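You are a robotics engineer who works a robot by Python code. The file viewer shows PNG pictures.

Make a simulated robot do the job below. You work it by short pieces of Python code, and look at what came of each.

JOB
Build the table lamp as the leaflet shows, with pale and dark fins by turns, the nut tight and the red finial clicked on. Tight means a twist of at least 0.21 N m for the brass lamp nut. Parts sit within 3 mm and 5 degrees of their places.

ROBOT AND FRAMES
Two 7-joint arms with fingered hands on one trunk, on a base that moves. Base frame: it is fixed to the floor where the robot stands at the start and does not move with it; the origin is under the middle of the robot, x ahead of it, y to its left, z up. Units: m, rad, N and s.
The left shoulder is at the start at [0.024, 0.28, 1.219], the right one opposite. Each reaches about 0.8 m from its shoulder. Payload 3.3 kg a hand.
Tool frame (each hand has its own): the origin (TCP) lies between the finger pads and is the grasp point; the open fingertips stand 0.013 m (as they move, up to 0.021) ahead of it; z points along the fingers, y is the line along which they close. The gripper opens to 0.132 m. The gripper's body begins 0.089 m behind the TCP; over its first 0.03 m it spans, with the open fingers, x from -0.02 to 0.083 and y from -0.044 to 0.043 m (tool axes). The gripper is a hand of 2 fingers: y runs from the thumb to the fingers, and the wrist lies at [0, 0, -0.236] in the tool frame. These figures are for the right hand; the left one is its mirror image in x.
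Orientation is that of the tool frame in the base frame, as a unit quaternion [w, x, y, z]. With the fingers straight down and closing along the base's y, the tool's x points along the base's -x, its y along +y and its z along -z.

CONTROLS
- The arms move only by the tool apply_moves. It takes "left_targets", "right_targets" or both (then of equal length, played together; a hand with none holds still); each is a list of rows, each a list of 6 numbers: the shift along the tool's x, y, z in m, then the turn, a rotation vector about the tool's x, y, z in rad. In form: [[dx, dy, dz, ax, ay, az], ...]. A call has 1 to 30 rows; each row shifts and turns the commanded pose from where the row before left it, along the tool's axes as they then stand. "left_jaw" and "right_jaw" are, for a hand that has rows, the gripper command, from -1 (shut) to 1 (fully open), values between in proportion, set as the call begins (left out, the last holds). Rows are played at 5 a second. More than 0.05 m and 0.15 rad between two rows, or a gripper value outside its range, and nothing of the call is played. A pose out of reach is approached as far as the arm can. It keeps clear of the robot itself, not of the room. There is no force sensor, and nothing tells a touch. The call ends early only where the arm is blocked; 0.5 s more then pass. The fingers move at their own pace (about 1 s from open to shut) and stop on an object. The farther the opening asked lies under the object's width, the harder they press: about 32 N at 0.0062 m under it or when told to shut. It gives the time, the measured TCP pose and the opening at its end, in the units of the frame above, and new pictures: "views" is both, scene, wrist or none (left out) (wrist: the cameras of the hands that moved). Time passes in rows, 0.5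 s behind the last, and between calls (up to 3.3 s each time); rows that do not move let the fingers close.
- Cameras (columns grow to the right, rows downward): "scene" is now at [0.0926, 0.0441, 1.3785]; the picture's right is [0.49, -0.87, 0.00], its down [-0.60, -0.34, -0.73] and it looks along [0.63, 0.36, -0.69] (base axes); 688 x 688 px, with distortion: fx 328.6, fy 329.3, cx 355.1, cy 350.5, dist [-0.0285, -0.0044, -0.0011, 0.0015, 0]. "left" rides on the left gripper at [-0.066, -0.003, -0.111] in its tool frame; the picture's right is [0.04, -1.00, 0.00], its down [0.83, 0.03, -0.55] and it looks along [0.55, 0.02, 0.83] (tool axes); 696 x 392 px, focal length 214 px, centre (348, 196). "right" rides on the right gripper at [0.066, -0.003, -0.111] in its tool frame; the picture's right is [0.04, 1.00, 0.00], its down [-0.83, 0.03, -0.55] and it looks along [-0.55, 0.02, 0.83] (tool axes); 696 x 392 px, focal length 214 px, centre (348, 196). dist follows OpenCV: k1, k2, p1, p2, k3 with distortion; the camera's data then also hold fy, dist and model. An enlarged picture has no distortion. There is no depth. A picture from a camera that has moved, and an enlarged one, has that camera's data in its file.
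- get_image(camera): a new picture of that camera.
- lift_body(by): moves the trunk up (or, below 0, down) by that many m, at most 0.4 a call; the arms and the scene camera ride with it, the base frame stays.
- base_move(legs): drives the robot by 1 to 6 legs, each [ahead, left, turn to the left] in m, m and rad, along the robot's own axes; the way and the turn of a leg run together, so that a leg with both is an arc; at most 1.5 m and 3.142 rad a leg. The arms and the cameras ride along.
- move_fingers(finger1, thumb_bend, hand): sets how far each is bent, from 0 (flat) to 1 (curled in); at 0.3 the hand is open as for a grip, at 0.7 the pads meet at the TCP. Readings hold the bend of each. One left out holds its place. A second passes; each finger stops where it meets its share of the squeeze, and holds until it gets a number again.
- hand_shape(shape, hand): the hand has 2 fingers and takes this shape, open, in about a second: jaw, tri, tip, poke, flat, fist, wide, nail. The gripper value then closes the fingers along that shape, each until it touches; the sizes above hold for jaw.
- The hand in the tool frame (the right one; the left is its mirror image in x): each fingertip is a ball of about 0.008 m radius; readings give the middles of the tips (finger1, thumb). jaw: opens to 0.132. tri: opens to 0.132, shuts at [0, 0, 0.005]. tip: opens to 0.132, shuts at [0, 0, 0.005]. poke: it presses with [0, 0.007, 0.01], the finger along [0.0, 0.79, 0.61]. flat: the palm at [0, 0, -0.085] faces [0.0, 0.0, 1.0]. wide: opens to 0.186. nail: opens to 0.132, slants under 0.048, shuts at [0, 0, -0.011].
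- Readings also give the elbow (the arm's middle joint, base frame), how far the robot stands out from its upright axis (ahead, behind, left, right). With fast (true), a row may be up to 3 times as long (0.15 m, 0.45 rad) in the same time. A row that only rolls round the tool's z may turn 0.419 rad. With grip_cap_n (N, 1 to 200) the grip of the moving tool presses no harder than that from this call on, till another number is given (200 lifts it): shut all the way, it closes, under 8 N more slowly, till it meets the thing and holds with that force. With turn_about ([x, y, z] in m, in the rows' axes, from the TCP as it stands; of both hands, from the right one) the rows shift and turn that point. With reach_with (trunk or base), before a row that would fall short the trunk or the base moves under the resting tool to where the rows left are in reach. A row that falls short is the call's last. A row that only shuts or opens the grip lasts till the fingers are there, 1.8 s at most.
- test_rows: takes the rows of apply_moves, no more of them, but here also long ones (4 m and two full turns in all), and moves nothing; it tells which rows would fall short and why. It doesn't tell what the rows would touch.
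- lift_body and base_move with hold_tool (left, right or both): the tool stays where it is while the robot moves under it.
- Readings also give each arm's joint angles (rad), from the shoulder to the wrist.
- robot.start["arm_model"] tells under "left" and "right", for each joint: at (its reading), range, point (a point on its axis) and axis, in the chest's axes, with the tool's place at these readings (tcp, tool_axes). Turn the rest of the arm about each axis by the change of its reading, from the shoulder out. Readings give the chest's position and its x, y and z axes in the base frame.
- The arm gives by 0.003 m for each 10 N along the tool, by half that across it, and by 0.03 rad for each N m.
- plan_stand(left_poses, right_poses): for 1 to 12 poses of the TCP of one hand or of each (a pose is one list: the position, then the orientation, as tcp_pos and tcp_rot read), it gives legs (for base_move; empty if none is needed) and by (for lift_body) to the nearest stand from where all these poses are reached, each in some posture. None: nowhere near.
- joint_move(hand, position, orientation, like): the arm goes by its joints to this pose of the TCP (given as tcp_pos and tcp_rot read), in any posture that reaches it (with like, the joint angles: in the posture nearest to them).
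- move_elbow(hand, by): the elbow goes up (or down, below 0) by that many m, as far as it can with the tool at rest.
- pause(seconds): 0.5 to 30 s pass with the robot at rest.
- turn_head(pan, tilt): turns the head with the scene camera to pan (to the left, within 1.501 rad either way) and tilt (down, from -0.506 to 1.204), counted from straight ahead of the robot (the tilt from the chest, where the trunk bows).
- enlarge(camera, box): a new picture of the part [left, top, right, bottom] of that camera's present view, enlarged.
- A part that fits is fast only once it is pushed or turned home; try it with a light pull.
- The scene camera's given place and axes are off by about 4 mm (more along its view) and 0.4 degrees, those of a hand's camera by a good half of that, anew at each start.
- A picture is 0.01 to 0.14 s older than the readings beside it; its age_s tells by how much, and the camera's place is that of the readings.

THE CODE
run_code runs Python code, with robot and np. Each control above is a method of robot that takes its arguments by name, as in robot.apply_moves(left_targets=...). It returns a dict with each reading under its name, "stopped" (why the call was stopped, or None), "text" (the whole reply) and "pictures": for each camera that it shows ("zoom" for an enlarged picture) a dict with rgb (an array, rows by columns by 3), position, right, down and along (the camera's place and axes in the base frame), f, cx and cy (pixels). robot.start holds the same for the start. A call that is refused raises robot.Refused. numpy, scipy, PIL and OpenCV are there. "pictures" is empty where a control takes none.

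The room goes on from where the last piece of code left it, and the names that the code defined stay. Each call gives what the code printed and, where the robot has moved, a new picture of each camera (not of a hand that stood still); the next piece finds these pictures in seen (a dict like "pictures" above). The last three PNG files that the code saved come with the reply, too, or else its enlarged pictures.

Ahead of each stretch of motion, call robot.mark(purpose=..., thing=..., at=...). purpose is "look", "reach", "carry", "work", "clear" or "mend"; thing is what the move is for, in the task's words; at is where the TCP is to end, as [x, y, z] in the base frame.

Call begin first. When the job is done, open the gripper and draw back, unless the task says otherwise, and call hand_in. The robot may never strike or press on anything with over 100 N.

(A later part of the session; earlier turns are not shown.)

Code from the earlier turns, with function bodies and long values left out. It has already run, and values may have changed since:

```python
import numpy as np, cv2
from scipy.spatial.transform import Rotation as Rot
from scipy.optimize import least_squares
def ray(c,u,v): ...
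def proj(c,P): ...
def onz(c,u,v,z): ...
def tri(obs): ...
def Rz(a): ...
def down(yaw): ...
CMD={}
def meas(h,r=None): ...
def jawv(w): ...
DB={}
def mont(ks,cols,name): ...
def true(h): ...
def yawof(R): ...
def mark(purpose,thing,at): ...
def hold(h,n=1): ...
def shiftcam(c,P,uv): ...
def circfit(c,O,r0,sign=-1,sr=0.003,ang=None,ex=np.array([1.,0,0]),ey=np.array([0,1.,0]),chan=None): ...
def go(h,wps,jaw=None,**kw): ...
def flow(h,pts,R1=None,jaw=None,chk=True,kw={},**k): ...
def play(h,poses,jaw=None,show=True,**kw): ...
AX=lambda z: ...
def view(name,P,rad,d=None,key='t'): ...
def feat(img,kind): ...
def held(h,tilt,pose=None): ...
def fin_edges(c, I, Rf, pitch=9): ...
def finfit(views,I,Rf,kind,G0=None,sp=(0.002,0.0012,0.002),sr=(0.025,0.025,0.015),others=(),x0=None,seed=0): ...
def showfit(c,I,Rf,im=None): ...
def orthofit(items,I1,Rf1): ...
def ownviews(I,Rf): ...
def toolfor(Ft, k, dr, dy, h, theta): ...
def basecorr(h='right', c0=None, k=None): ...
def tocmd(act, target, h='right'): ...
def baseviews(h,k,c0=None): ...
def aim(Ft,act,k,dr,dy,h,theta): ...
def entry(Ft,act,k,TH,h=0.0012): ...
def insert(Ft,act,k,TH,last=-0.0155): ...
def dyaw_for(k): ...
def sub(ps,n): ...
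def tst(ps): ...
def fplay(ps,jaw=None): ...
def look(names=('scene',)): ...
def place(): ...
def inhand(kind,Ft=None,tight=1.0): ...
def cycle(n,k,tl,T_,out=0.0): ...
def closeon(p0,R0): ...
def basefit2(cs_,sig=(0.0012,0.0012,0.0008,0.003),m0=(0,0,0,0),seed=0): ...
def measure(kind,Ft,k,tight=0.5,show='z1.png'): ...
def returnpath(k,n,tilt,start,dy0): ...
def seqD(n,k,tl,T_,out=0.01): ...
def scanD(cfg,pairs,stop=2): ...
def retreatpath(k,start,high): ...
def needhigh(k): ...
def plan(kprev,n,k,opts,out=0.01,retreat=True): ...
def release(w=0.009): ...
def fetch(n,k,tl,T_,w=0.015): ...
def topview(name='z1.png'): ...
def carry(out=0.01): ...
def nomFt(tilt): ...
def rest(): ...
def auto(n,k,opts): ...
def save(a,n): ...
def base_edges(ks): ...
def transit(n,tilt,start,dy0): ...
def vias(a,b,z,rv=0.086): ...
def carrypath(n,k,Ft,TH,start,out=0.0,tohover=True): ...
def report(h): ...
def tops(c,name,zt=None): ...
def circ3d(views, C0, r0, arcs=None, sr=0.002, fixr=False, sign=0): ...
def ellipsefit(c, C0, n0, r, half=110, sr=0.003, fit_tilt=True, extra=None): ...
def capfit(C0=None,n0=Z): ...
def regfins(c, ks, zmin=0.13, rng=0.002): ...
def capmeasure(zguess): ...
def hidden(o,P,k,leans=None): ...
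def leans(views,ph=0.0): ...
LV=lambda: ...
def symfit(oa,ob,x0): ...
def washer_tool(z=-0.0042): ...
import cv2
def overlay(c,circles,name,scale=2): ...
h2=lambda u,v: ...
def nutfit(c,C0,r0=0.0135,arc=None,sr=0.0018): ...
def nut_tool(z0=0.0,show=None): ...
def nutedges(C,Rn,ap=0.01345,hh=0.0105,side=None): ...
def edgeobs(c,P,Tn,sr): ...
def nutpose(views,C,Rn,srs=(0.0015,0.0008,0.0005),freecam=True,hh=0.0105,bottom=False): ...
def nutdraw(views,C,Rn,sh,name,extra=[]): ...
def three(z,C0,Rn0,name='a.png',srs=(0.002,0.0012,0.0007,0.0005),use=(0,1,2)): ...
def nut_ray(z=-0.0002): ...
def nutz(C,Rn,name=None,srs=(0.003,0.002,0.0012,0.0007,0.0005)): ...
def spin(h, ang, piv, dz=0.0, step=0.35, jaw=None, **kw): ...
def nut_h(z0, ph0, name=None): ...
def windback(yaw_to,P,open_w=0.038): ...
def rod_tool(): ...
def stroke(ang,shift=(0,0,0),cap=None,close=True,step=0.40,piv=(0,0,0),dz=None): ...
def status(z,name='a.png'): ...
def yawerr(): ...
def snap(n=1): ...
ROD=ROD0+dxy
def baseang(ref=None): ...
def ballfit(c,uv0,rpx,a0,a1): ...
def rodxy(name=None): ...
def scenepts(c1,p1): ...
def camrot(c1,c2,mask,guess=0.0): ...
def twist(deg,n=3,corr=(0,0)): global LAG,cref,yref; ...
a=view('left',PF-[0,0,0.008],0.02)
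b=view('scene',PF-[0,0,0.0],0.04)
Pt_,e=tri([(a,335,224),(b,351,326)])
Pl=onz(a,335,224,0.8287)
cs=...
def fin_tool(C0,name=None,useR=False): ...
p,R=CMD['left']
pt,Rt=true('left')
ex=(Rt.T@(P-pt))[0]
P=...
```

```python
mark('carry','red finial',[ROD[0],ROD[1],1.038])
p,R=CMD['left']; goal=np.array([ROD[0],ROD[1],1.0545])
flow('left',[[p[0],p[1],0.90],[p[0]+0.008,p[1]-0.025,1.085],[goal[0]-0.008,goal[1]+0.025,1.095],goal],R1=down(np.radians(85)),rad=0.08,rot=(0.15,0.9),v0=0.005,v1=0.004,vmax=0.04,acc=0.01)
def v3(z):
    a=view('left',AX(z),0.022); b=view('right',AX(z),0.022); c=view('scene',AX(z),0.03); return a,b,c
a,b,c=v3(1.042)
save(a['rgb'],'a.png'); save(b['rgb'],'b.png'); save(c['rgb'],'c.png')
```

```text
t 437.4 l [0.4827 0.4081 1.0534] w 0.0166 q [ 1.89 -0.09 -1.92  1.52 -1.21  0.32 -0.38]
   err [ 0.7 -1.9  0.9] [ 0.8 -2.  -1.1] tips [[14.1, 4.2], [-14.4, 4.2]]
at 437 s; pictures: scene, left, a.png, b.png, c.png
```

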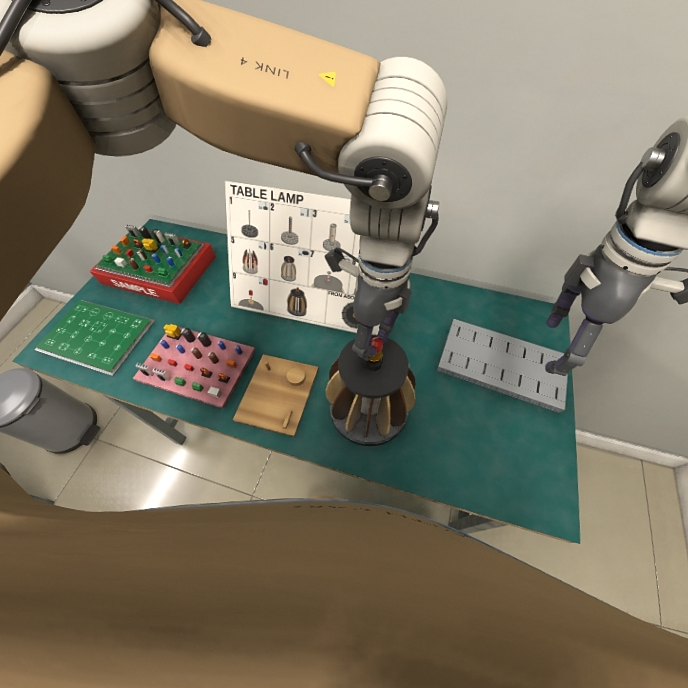

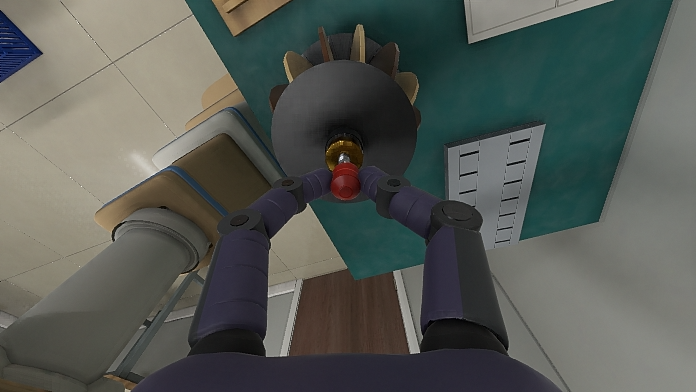

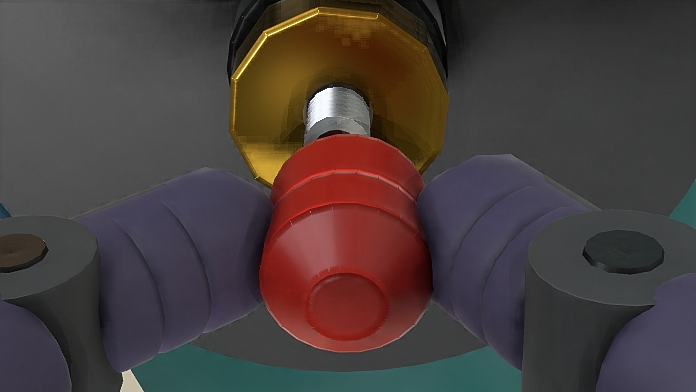

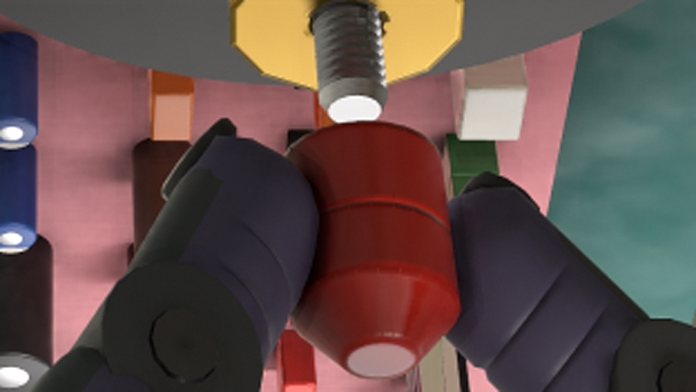

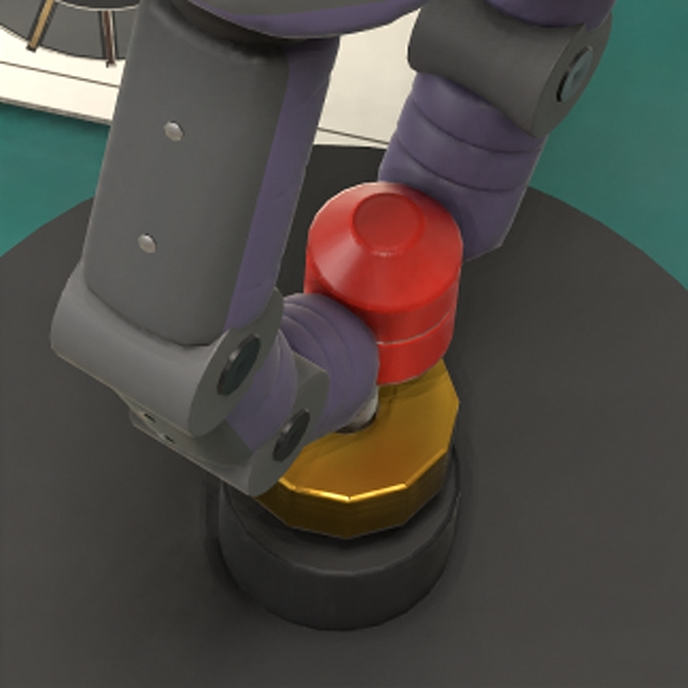

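```python
ZN=1.0222; RN=Rz(np.radians(16.7))
def regnut(c):
    C=AX(ZN); M,Tn,_=nutedges(C,RN); P=C+M@RN.T; Tn=Tn@RN.T; c=dict(c)
    for sr in (0.003,0.0015,0.0007):
        o=edgeobs(c,P,Tn,sr); i=[x[0] for x in o]; uv=np.array([x[1] for x in o]); n=np.array([x[2] for x in o]); px=o[0][3]
        e=((uv-proj(c,P[i]))*n).sum(1); gr=np.array([(u,v) for u in np.linspace(-sr,sr,25)*px for v in np.linspace(-sr,sr,25)*px])
        g0=gr[np.log1p(((gr@n.T-e)/(0.0002*px))**2).sum(1).argmin()]
        d=least_squares(lambda x:(n@x-e)/(0.00015*px),g0,loss='cauchy').x
        c=shiftcam(c,C,proj(c,C)[0]+d)
    return c
def finpts(c,Top,ax):
    v=c['position']-Top; e1=v-ax*(v@ax); e1/=np.linalg.norm(e1); e2=np.cross(ax,e1); M=[]
    for dz,r_,an in ((0,0.0036,np.arange(0,360,20)),(0.0051,0.009,np.arange(-40,41,8)),(0.0134,0.009,np.arange(-48,49,6)),(0.021,0.0089,np.arange(-48,49,5))):
        for t in np.radians(an): M.append((dz,r_,np.cos(t)*e1+np.sin(t)*e2,-np.sin(t)*e1+np.cos(t)*e2))
    if -(v/np.linalg.norm(v))@ax<-0.75:
        for t in np.radians(np.arange(130,231,7)): M.append((0.0051,0.009,np.cos(t)*e1+np.sin(t)*e2,-np.sin(t)*e1+np.cos(t)*e2))
    return np.array([-ax*m[0]+m[1]*m[2] for m in M]),np.array([m[3] for m in M])
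def finpose(V,Top,ax=np.array([0,0,1.]),name='a.png',srs=(0.0015,0.0009,0.0006)):
    for sr in srs:
        obs=[]
        for c in V:
            M,Tn=finpts(c,Top,ax); o=edgeobs(c,Top+M,Tn,sr); obs.append((M[[x[0] for x in o]],np.array([x[1] for x in o]),np.array([x[2] for x in o]),o[0][3]))
        def f(x):
            R_=Rot.from_rotvec([x[3],x[4],0]).as_matrix()
            return np.concatenate([((proj(c,Top+x[:3]+M@R_.T)-uv)*n).sum(1)/px/0.00015 for c,(M,uv,n,px) in zip(V,obs)])
        s_=least_squares(f,np.zeros(5),loss='cauchy',x_scale=[1e-3]*3+[0.05]*2); Top=Top+s_.x[:3]; ax=Rot.from_rotvec([*s_.x[3:],0]).as_matrix()@ax
    print('top-ROD',((Top-ROD)*1000).round(2),'foot-ROD',((Top-0.021*ax-ROD)*1000).round(2),'foot above nut',round((Top[2]-0.021-ZN)*1000,2),'axis',ax.round(3),int((np.abs(s_.fun)<2).sum()),len(s_.fun))
    ims=[]
    for c in V:
        im=np.ascontiguousarray(c['rgb']).copy(); M,_=finpts(c,Top,ax)
        for u,v in proj(c,Top+M): cv2.circle(im,(int(round(u)),int(round(v))),1,(0,255,0),-1)
        for u,v in proj(c,AX(ZN)+nutedges(AX(ZN),RN)[0]@RN.T): cv2.circle(im,(int(round(u)),int(round(v))),1,(0,0,255),-1)
        ims.append(im if im.shape[0]<500 else im[148:540])
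    if name: mont(ims,2,name)
    return Top,ax
V=[regnut(view('left',AX(1.038),0.026)),regnut(view('right',AX(1.037),0.03)),regnut(view('scene',AX(1.04),0.035))]
T0,e=tri([(a,347,306),(b,382,358),(c,385,223)]); print((T0-ROD)*1000,e)
Top,ax=finpose(V,T0,srs=(0.002,0.0012,0.0008,0.0006))
```

```text
[ 1.1374 -2.8294 29.5045] [0.0003, 0.0004, 0.0002]
top-ROD [ 1.3  -3.03 29.8 ] foot-ROD [ 0.89 -2.93  8.81] foot above nut 19.7 axis [ 0.019 -0.005  1.   ] 123 215
at 437 s; pictures: a.png
```

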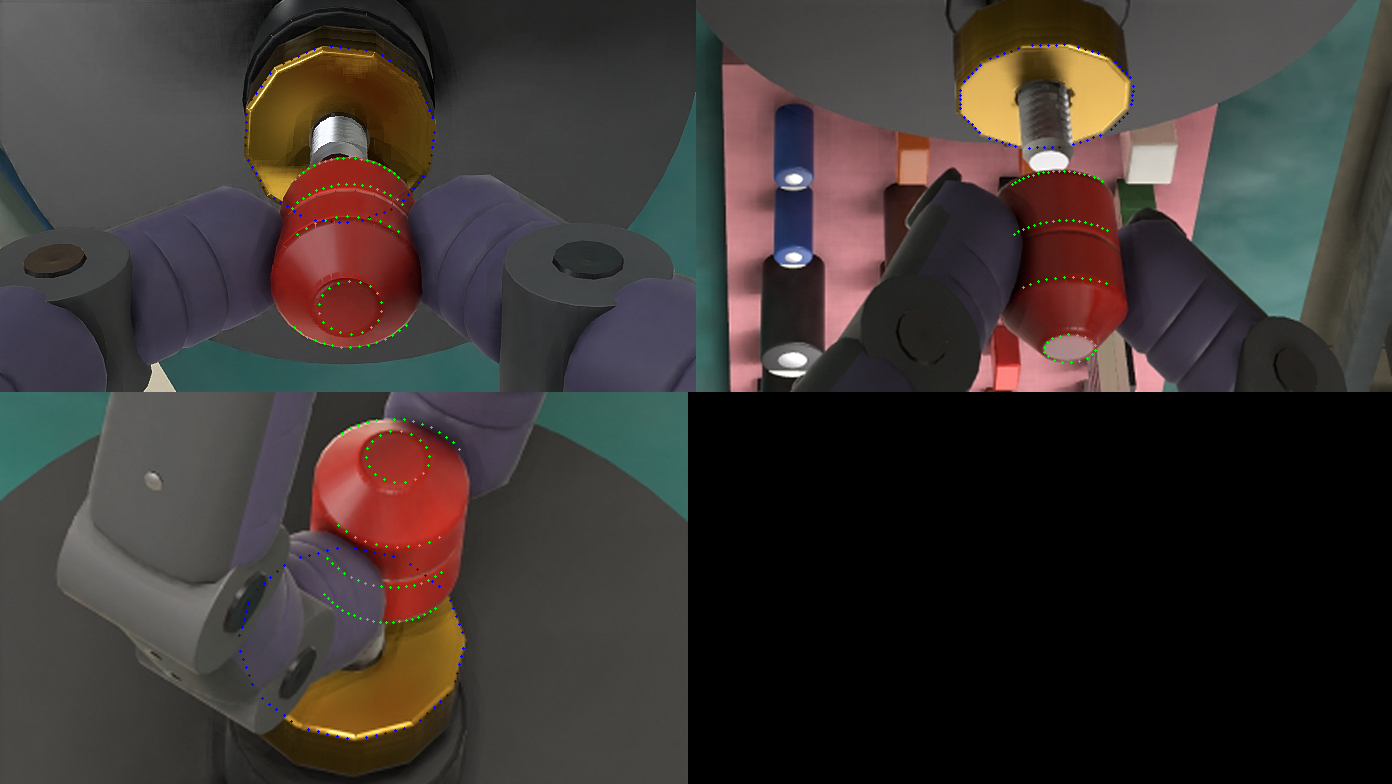

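```python
def finpts(c,Top,ax):
    v=c['position']-Top; e1=v-ax*(v@ax); e1/=np.linalg.norm(e1); e2=np.cross(ax,e1); M=[]
    for dz,r_,an in ((0,0.0037,np.arange(0,360,20)),(0.0051,0.009,np.arange(-40,41,8)),(0.0126,0.009,np.arange(-48,49,8)),(0.021,0.0089,np.arange(-48,49,5))):
        for t in np.radians(an): M.append((dz,r_,np.cos(t)*e1+np.sin(t)*e2,-np.sin(t)*e1+np.cos(t)*e2))
    if -(v/np.linalg.norm(v))@ax<-0.75:
        for t in np.radians(np.arange(130,231,7)): M.append((0.0051,0.009,np.cos(t)*e1+np.sin(t)*e2,-np.sin(t)*e1+np.cos(t)*e2))
    return np.array([-ax*m[0]+m[1]*m[2] for m in M]),np.array([m[3] for m in M])
p,R=CMD['left']; d=np.array([-0.0008,0.0025,0])
go('left',[(p+d+[0,0,-0.0035],None,dict(n=2)),(p+d+[0,0,-0.0068],None,dict(n=2))])
VV=lambda z:[regnut(view('left',AX(z),0.024)),regnut(view('right',AX(z),0.027)),regnut(view('scene',AX(z),0.033))]
Top,ax=finpose(VV(1.034),Top+d+[0,0,-0.0068],srs=(0.002,0.0012,0.0008,0.0006))
```

```text
t 438.7 l [0.4813 0.4119 1.0468] w 0.0166 q [ 1.87 -0.08 -1.92  1.54 -1.2   0.3  -0.38]
   err [ 0.5 -1.5  0.4] [ 0.2 -0.7 -0.9] tips [[14.1, 4.2], [-14.4, 4.2]]
top-ROD [-0.75  1.21 22.72] foot-ROD [-1.    1.11  1.72] foot above nut 12.62 axis [0.012 0.005 1.   ] 135 205
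at 439 s; pictures: scene, left, a.png
```

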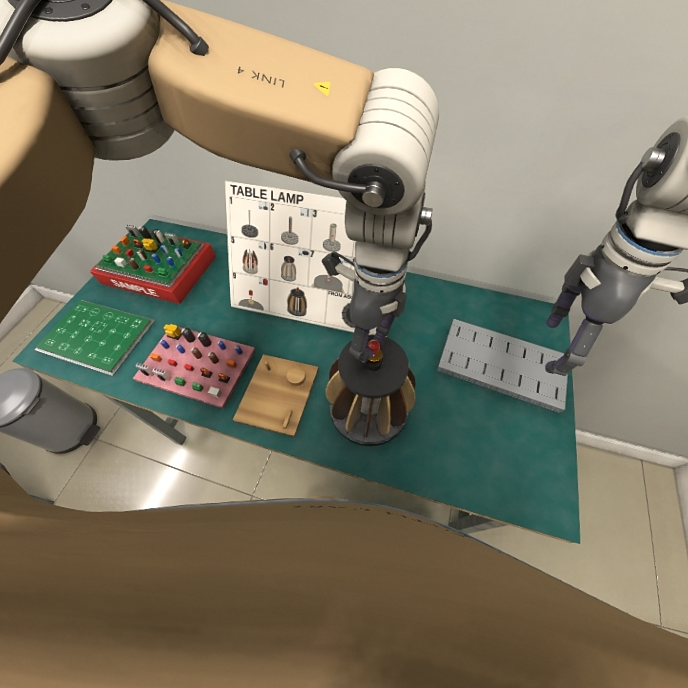

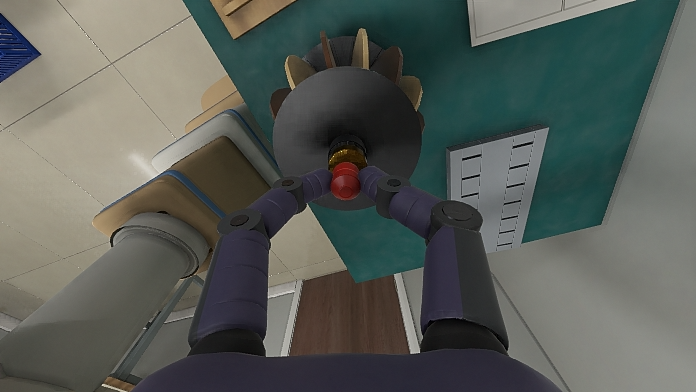

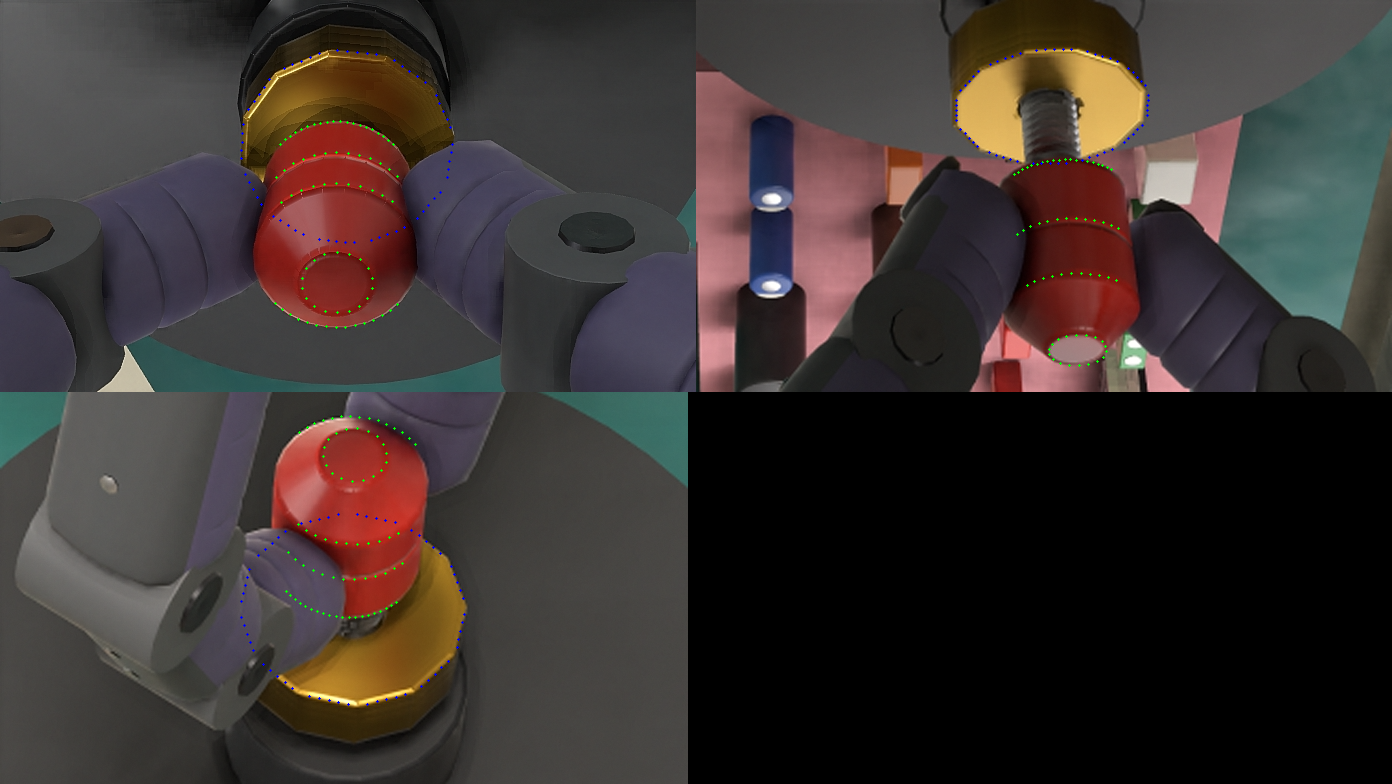

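```python
p,R=CMD['left']; d=np.array([0.0007,-0.0007,0])
go('left',[(p+d+[0,0,-0.0014],None,dict(n=2))])
Top,ax=finpose(VV(1.033),Top+d+[0,0,-0.0014])
off=(Top-0.021*ax-ROD)
if np.linalg.norm(off[:2])<0.0008:
    p,R=CMD['left']; mark('work','red finial',[p[0],p[1],p[2]-0.011])
    go('left',[(p-np.r_[off[:2]*0.5,0]+[0,0,-0.006],None,dict(n=4))])
    Top,ax=finpose(VV(1.031),np.r_[ROD[:2],Top[2]-0.005],srs=(0.003,0.002,0.0012,0.0008,0.0006))
```

```text
t 439.1 l [0.4817 0.4116 1.0467] w 0.0166 q [ 1.87 -0.08 -1.92  1.54 -1.2   0.3  -0.38]
   err [ 0.2 -1.   1.7] [-0.1 -0.3  0.4] tips [[14.1, 4.2], [-14.4, 4.2]]
top-ROD [-0.3   0.86 22.64] foot-ROD [-0.41  0.79  1.64] foot above nut 12.54 axis [0.005 0.004 1.   ] 141 204
at 439 s; pictures: scene, a.png
```

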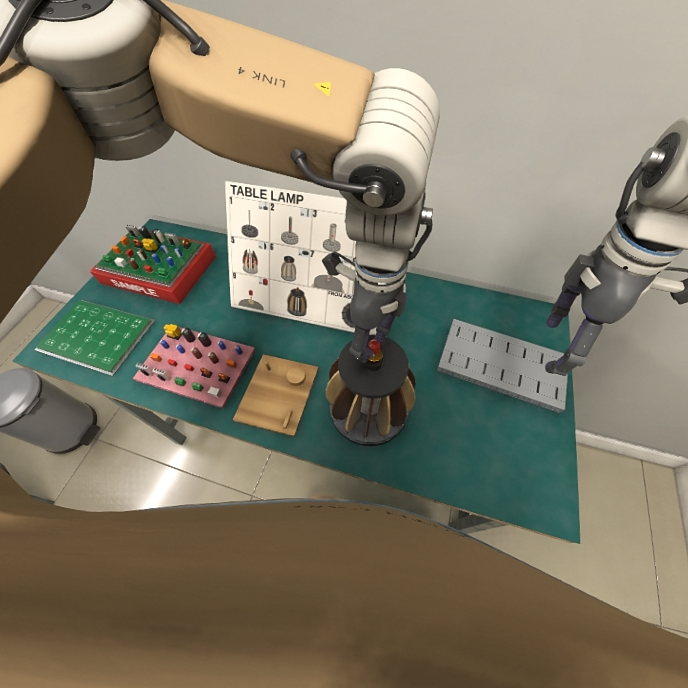

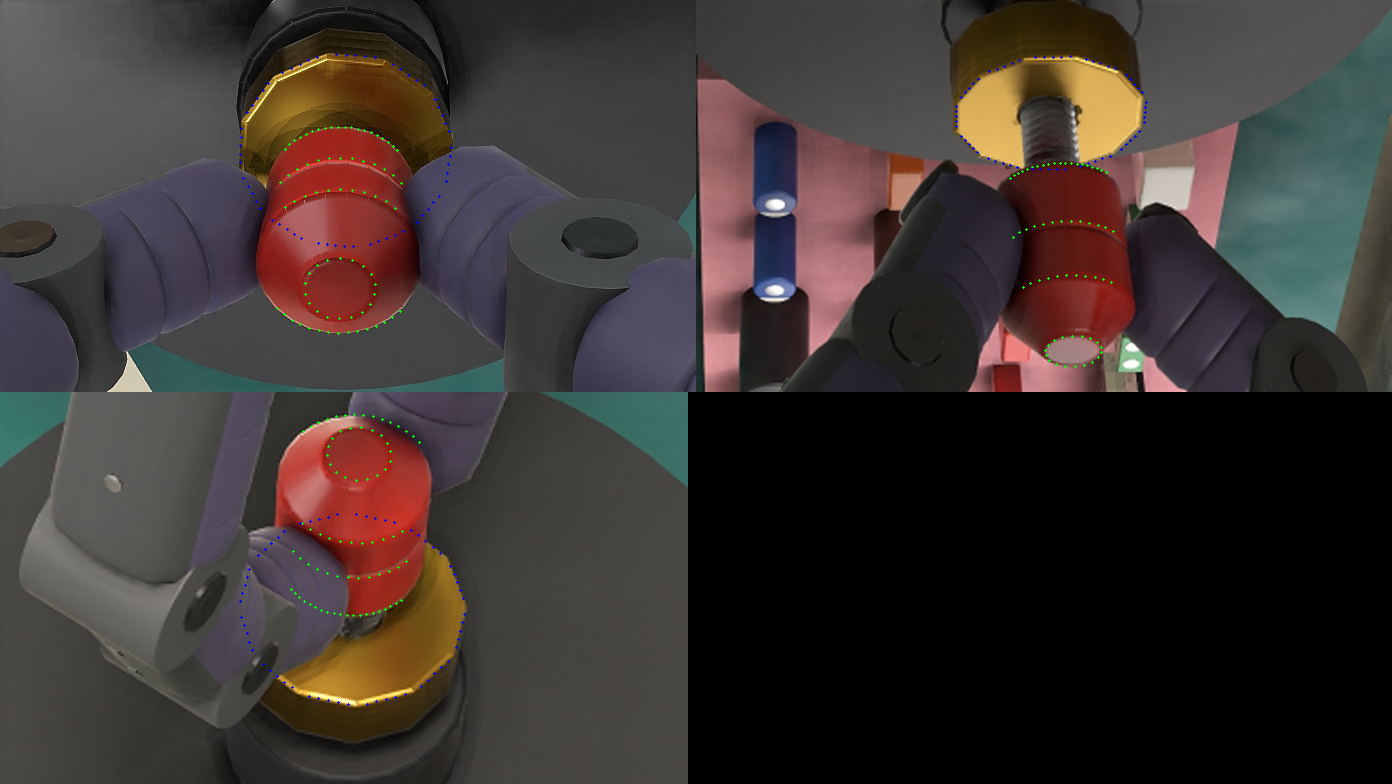

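```python
p,R=CMD['left']; d=np.array([0.0003,-0.0005,0]); mark('work','red finial',[p[0],p[1],p[2]-0.012])
go('left',[(p+d+[0,0,-0.001],None,dict(n=1)),(p+d+[0,0,-0.0065],None,dict(n=4))])
Top,ax=finpose(VV(1.031),np.r_[ROD[:2],Top[2]-0.0055],srs=(0.003,0.002,0.0012,0.0008,0.0006))
pt,Rt=true('left'); print('top in tool',(Rt.T@(Top-pt)*1000).round(2),CMD['left'][0])
```

```text
t 440.6 l [0.4822 0.4102 1.0403] w 0.0166 q [ 1.86 -0.08 -1.93  1.53 -1.19  0.29 -0.38]
   err [-0.3 -0.7  1.3] [ 0.1 -1.2  0.5] tips [[14.1, 4.2], [-14.4, 4.2]]
top-ROD [ 0.21 -0.02 15.71] foot-ROD [ 0.37 -0.38 -5.29] foot above nut 5.61 axis [-0.008  0.017  1.   ] 155 205
top in tool [ 0.54 -0.41 -7.69] [0.4821 0.4114 1.0398]
at 441 s; pictures: scene, left, a.png
```

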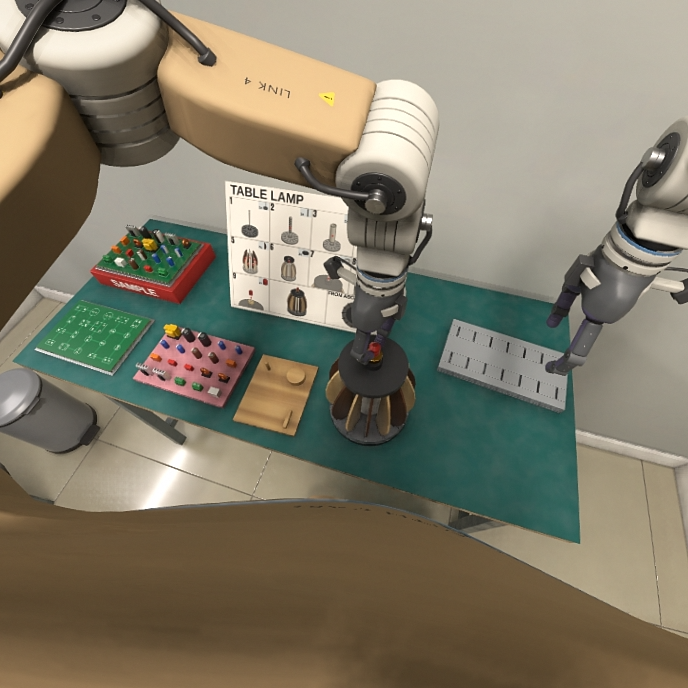

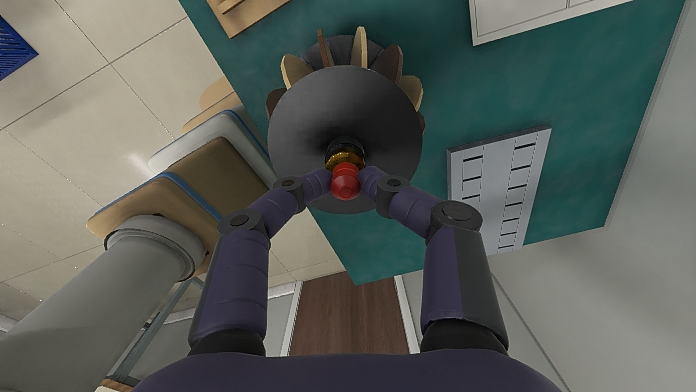

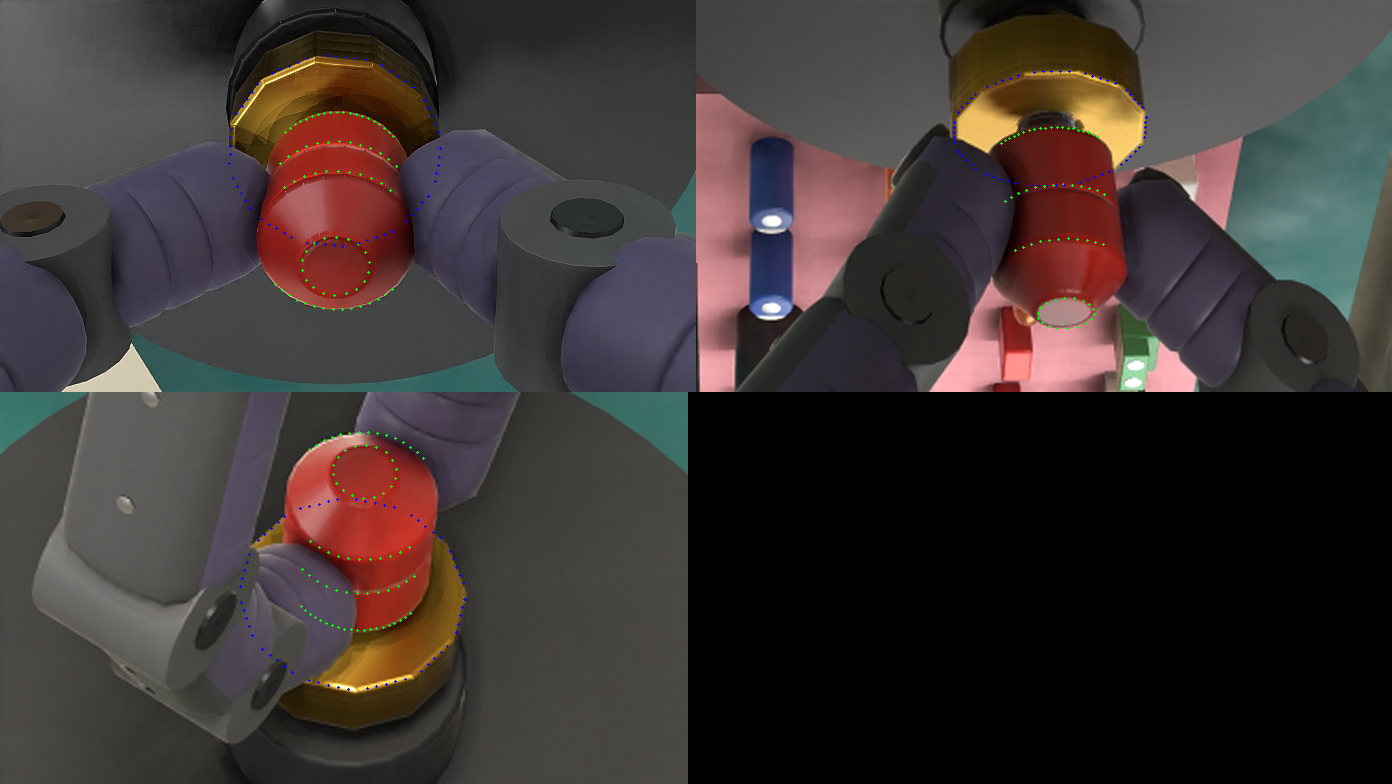

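```python
def fin_inhand():
    # top of the finial along the left camera's ray, in the tool frame (slip shows as a change of x)
    pt,Rt=true('left'); C0=pt+Rt@[0.0003,-0.0003,-0.0075]; a=view('left',C0-[0,0,0.006],0.016)
    Ca,r_,n_=circfit(a,C0-[0,0,0.005],0.009,sign=0,sr=0.0018,ang=yawof(Rt)+np.radians(np.r_[np.arange(-35,36,3),180+np.arange(-55,56,3)]))
    return (Rt.T@(Ca-pt)*1000).round(2),round(r_*1000,2),n_
print(fin_inhand())
p,R=CMD['left']
go('left',[(p+[0,0,-0.0045],None,dict(n=3))])
Top,ax=finpose(VV(1.03),np.r_[ROD[:2],Top[2]-0.003],srs=(0.003,0.002,0.0012,0.0008,0.0006))
pt,Rt=true('left'); print('top in tool',(Rt.T@(Top-pt)*1000).round(2),CMD['left'][0],fin_inhand())
```

```text
(array([ 1.35, -0.26, -2.5 ]), np.float64(8.77), 51)
t 441.4 l [0.4828 0.4098 1.0362] w 0.0165 q [ 1.85 -0.08 -1.94  1.52 -1.19  0.28 -0.38]
   err [ 1.5 -0.5  2.5] [ 0.7 -1.6  0.9] tips [[14.1, 4.2], [-14.1, 5.0]]
top-ROD [-0.02 -0.24 13.42] foot-ROD [-0.74 -0.07 -7.56] foot above nut 3.32 axis [ 0.034 -0.008  0.999] 135 201
top in tool [ 1.15  1.55 -8.74] [0.4821 0.4114 1.0353] (array([ 1.71, -0.12, -2.5 ]), np.float64(9.05), 52)
at 441 s; pictures: scene, left, a.png
```

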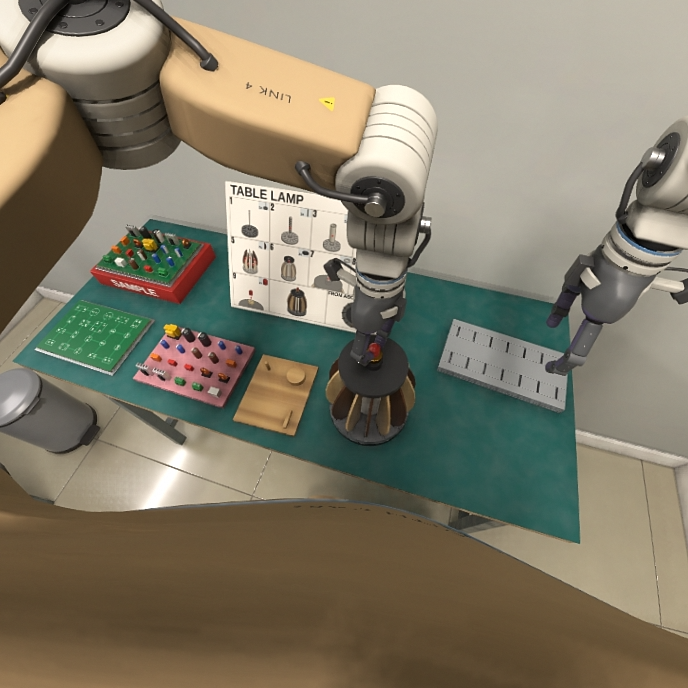

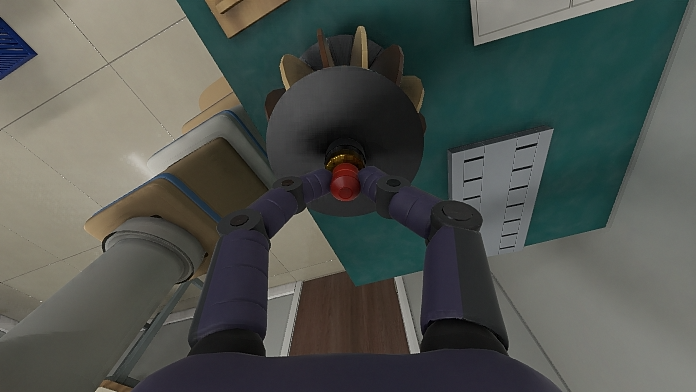

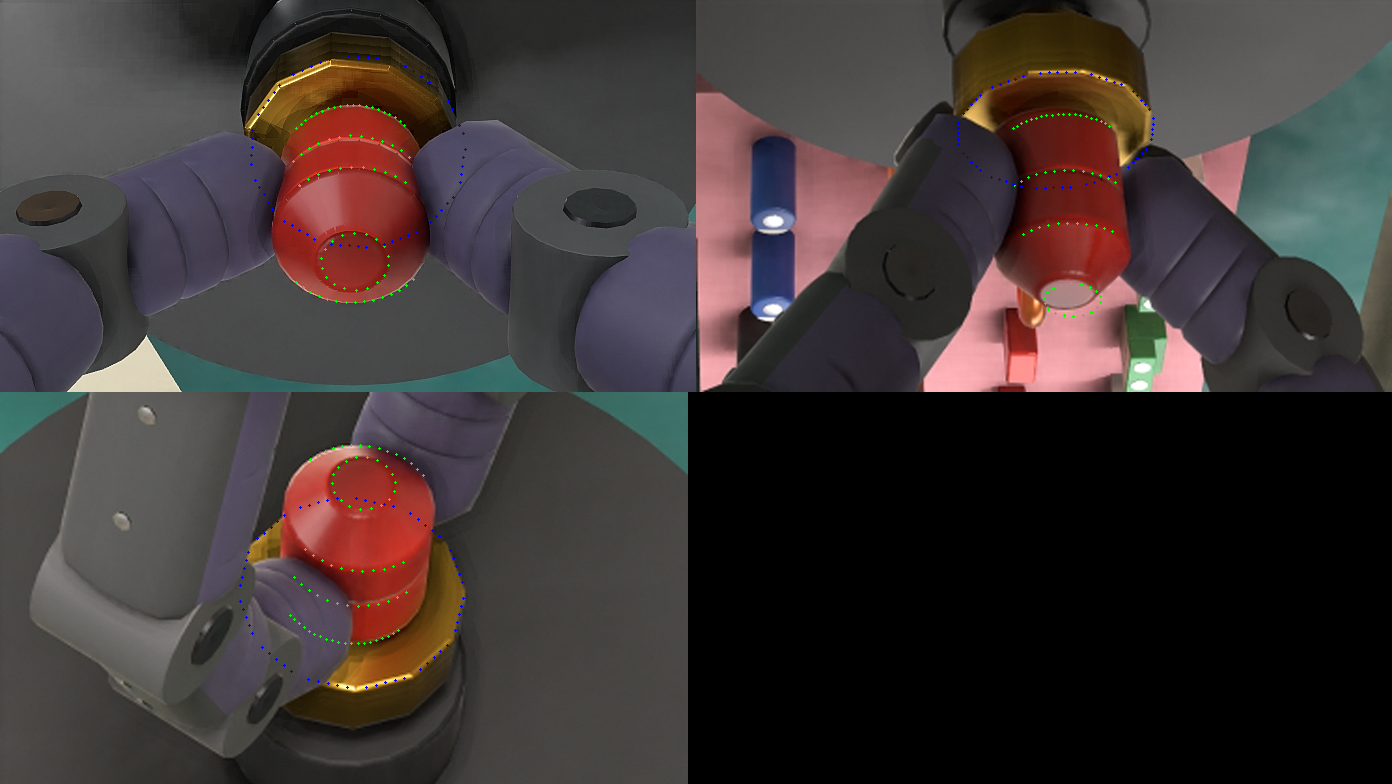

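```python
def regnear(c):
    C=AX(ZN); M,Tn,kd=nutedges(C,RN,hh=0.009,side=c['position']); P=C+M@RN.T; Tn=Tn@RN.T; c=dict(c)
    v=(c['position']-C)[:2]; v/=np.linalg.norm(v); k=((P-C)[:,:2]@v>0.004); P=P[k]; Tn=Tn[k]
    for sr in (0.003,0.0012,0.0006):
        o=edgeobs(c,P,Tn,sr); i=[x[0] for x in o]; uv=np.array([x[1] for x in o]); n=np.array([x[2] for x in o]); px=o[0][3]
        e=((uv-proj(c,P[i]))*n).sum(1); gr=np.array([(u,v_) for u in np.linspace(-sr,sr,31)*px for v_ in np.linspace(-sr,sr,31)*px])
        g0=gr[np.log1p(((gr@n.T-e)/(0.0002*px))**2).sum(1).argmin()]
        d=least_squares(lambda x:(n@x-e)/(0.00015*px),g0,loss='cauchy').x
        c=shiftcam(c,C,proj(c,C)[0]+d)
    return c
def fin_h(z0,name='a.png'):
    b=regnear(view('right',AX(1.031),0.022)); im=b['rgb'].astype(float); uv=proj(b,AX(z0))[0]
    yy,xx=np.mgrid[:im.shape[0],:im.shape[1]]; C=AX(z0)
    for sr in (0.003,0.0015,0.001):
        C,r_,n_=circfit(b,C,0.0035,sign=-1,sr=sr,chan=[0,.5,.5])
    o,d=ray(b,*proj(b,C)[0]); t=((ROD-o)[:2]@d[:2])/(d[:2]@d[:2]); P=o+t*d
    if name:
        im=overlay(b,[(P,0.0035,(0,255,0))],None)
        for u,v in proj(b,AX(ZN)+nutedges(AX(ZN),RN)[0]@RN.T): cv2.circle(im,(int(2*u+1),int(2*v+1)),1,(0,0,255),-1)
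        save(im,name)
    print('top above nut',round((P[2]-ZN)*1000,2),'foot above nut',round((P[2]-ZN)*1000-21,2),'side',((P-ROD)[:2]*1000).round(2),round(r_*1000,2),n_); return P[2]
z1=fin_h(1.0458,'b.png')
p,R=CMD['left']
go('left',[(p+[0,0,-0.003],None,dict(n=3))])
z2=fin_h(z1-0.0008); print(fin_inhand())
```

```text
top above nut 23.32 foot above nut 2.32 side [0.64 0.24] 3.36 90
t 442.3 l [0.4831 0.4108 1.0349] w 0.017 q [ 1.84 -0.08 -1.94  1.52 -1.19  0.28 -0.38]
   err [ 0.3 -0.3  3. ] [ 1.  -0.6  2.6] tips [[14.1, 4.2], [-13.8, 2.8]]
top above nut 22.93 foot above nut 1.93 side [0.43 0.16] 3.37 90
(array([ 0.14, -0.09, -2.5 ]), np.float64(10.07), 39)
at 444 s; pictures: scene, b.png, a.png
```

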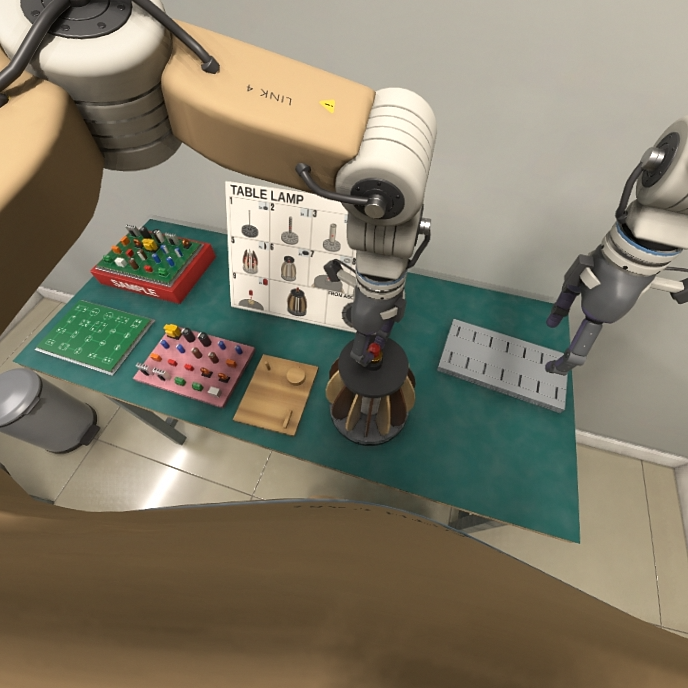

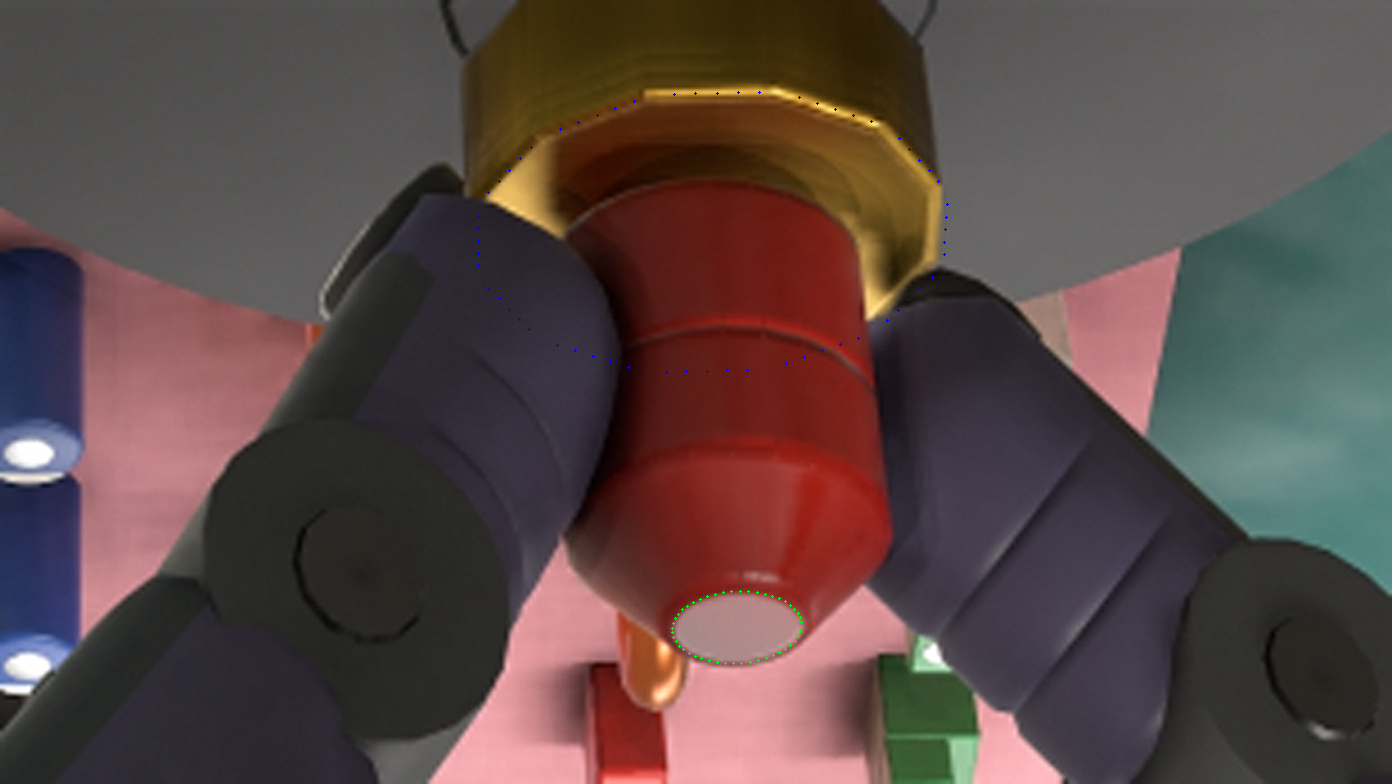

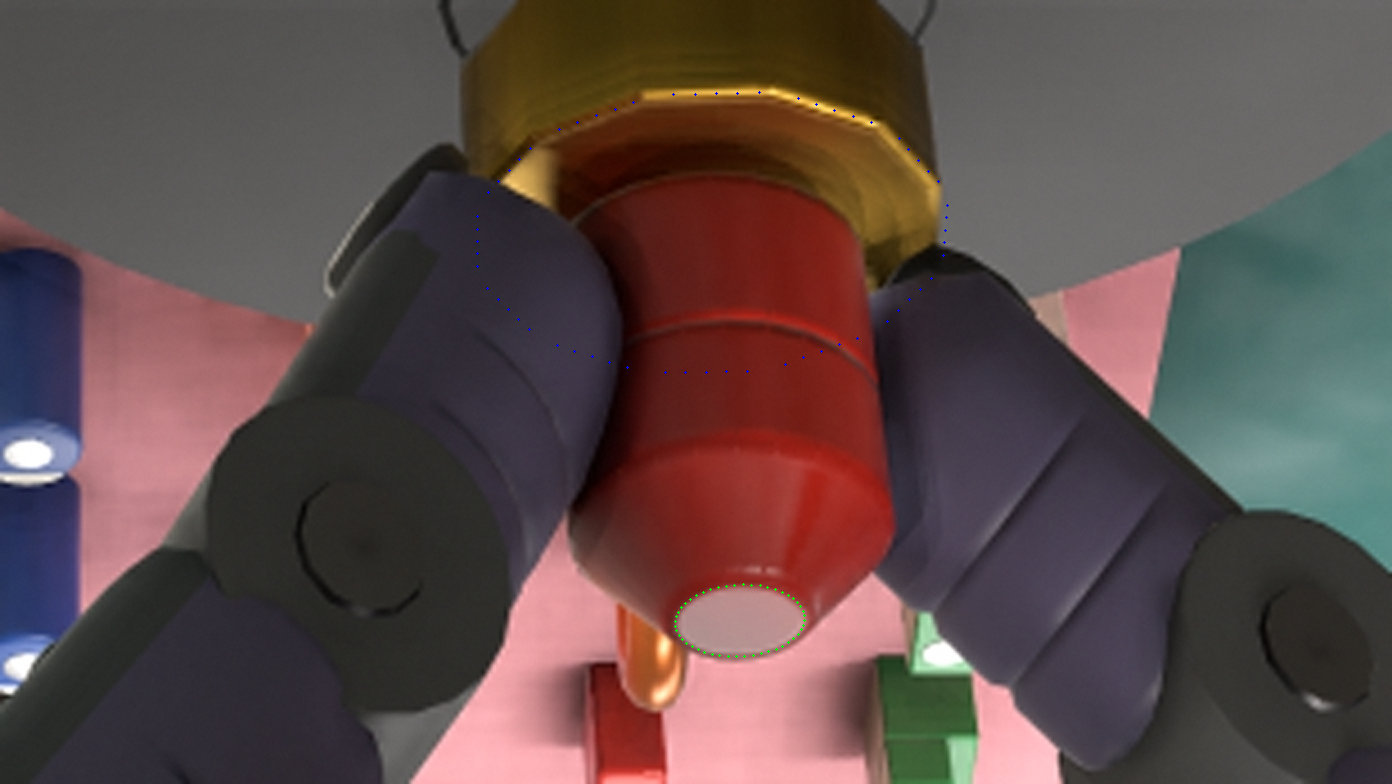

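```python
p,R=CMD['left']; print(p,true('left')[0],meas('left')[0])
bref=view('right',AX(1.031),0.022)
go('left',[(p+[0,0,0.0048],None,dict(n=4))])
print(CMD['left'][0],true('left')[0],meas('left')[0])
z3=fin_h(z2+0.001); print(fin_inhand())
```

```text
[0.4821 0.4114 1.0323] [0.4824 0.4112 1.0352] [0.4831 0.4108 1.0349]
t 445.0 l [0.4839 0.4123 1.0364] w 0.0169 q [ 1.85 -0.09 -1.94  1.52 -1.19  0.28 -0.38]
   err [-0.1 -0.2 -0.9] [ 1.8  0.9 -0.7] tips [[14.1, 4.2], [-13.8, 2.8]]
[0.4821 0.4114 1.0371] [0.482  0.4112 1.0362] [0.4839 0.4123 1.0364]
top above nut 22.94 foot above nut 1.94 side [0.41 0.16] 3.35 89
(array([ 1.85,  0.26, -2.5 ]), np.float64(9.06), 40)
at 445 s; pictures: scene, a.png
```

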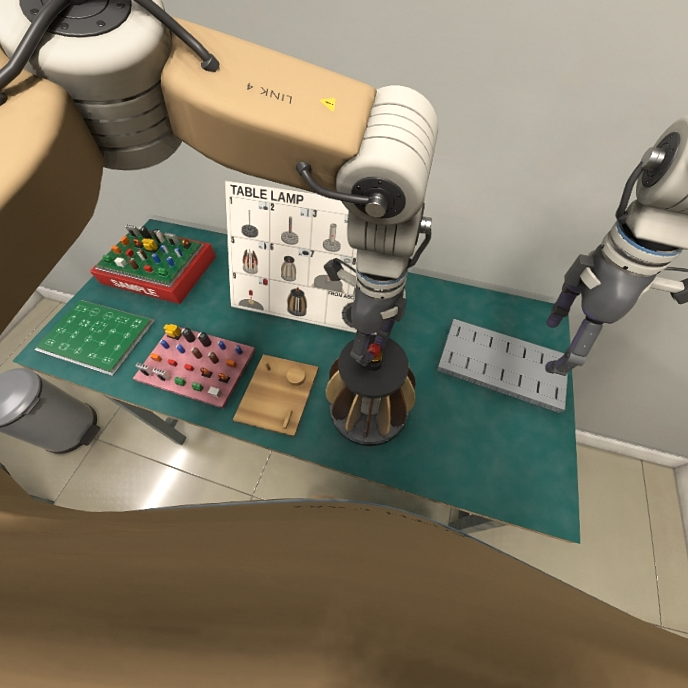

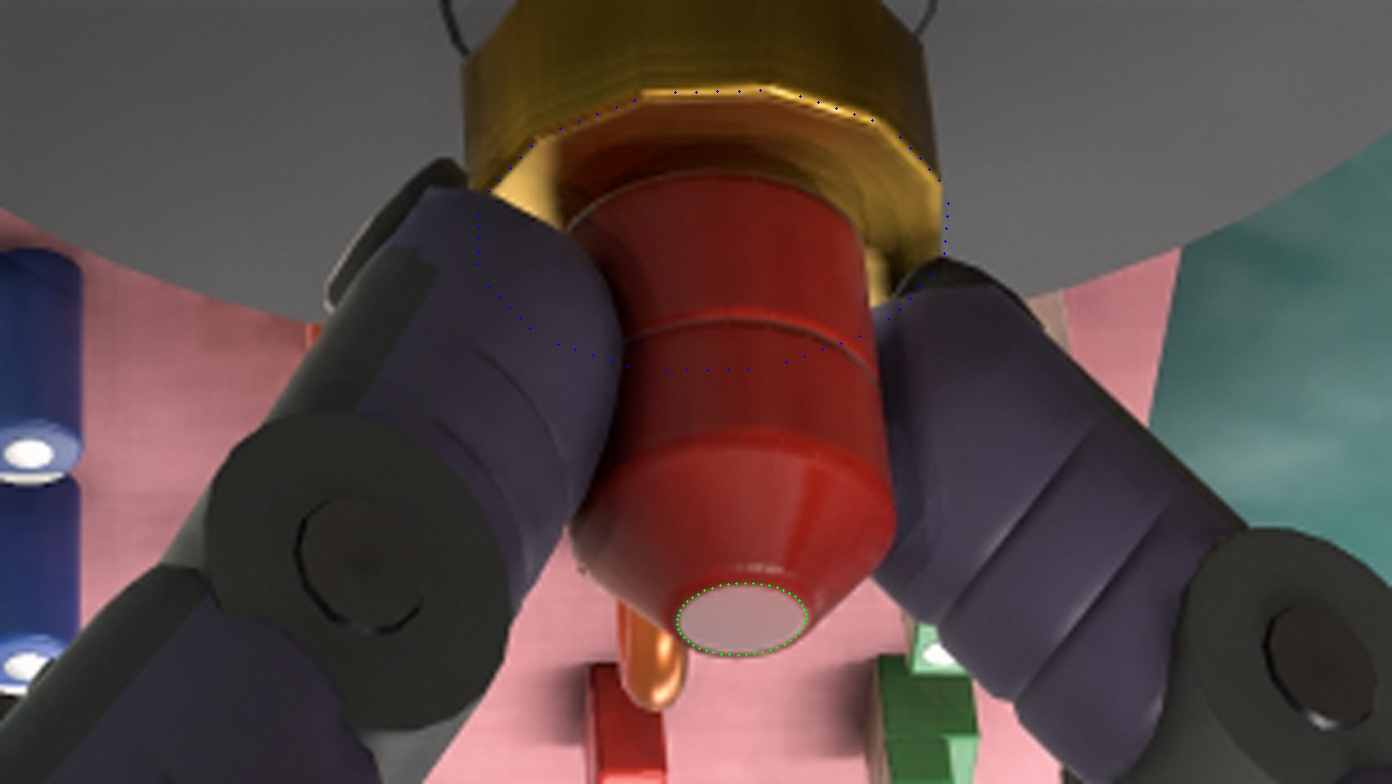

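```python
z=robot.enlarge(camera='scene',box=[280,280,314,322])['pictures']['zoom']; save(z['rgb'],'a.png')
z=robot.enlarge(camera='scene',box=[232,276,276,320])['pictures']['zoom']; save(z['rgb'],'b.png')
cr=robot.get_image(camera='right')['pictures']['right']; save(cr['rgb'],'c.png')
print([ (k,v[0]) for k,v in DB.items()])
```

```text
[('zs', 'scene'), ('zl', 'left'), ('zr', 'right'), ('zs2', 'scene'), ('zr2', 'right'), ('zs3', 'scene'), ('zs4', 'scene'), ('zr4', 'right'), ('zr5', 'right'), ('zl1', 'left'), ('b_s_base', 'scene'), ('b_s_tray', 'scene'), ('b_s_rack', 'scene'), ('b_s_cap', 'scene'), ('b_r_base', 'right'), ('b_r_tray', 'right'), ('b_r_rack', 'right'), ('b_r_cap', 'right'), ('b_l_cap', 'left'), ('b_l_base', 'left'), ('b_l_fin', 'left'), ('b_l_rack', 'left'), ('c_s_base', 'scene'), ('c_s_tray', 'scene'), ('c_s_rack', 'scene'), ('c_s_cap', 'scene'), ('c_r_base', 'right'), ('c_r_tray', 'right'), ('c_r_cap', 'right'), ('c_r_rack', 'right'), ('c_l_base', 'left'), ('c_l_tray', 'left'), ('c_l_cap', 'left'), ('c_l_rack', 'left'), ('c_s_leaf', 'scene'), ('tip_left0', 'left'), ('tip_left1', 'left'), ('tip_right0', 'right'), ('tip_right1', 'right'), ('c_l_led', 'left'), ('t', 'left'), ('d_l_led', 'left'), ('e_l', 'left'), ('e_s', 'scene'), ('e_r', 'right'), ('f_l_tube', 'left'), ('g_D7', 'scene'), ('h_s_rack', 'scene'), ('i_s', 'scene'), ('i_r', 'right'), ('i_s2', 'scene'), ('i_r2', 'right'), ('i_s3', 'scene'), ('j_r_cap', 'right'), ('j_l_lamp', 'left'), ('k_s', 'scene')]
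at 445 s; pictures: a.png, b.png, c.png
```

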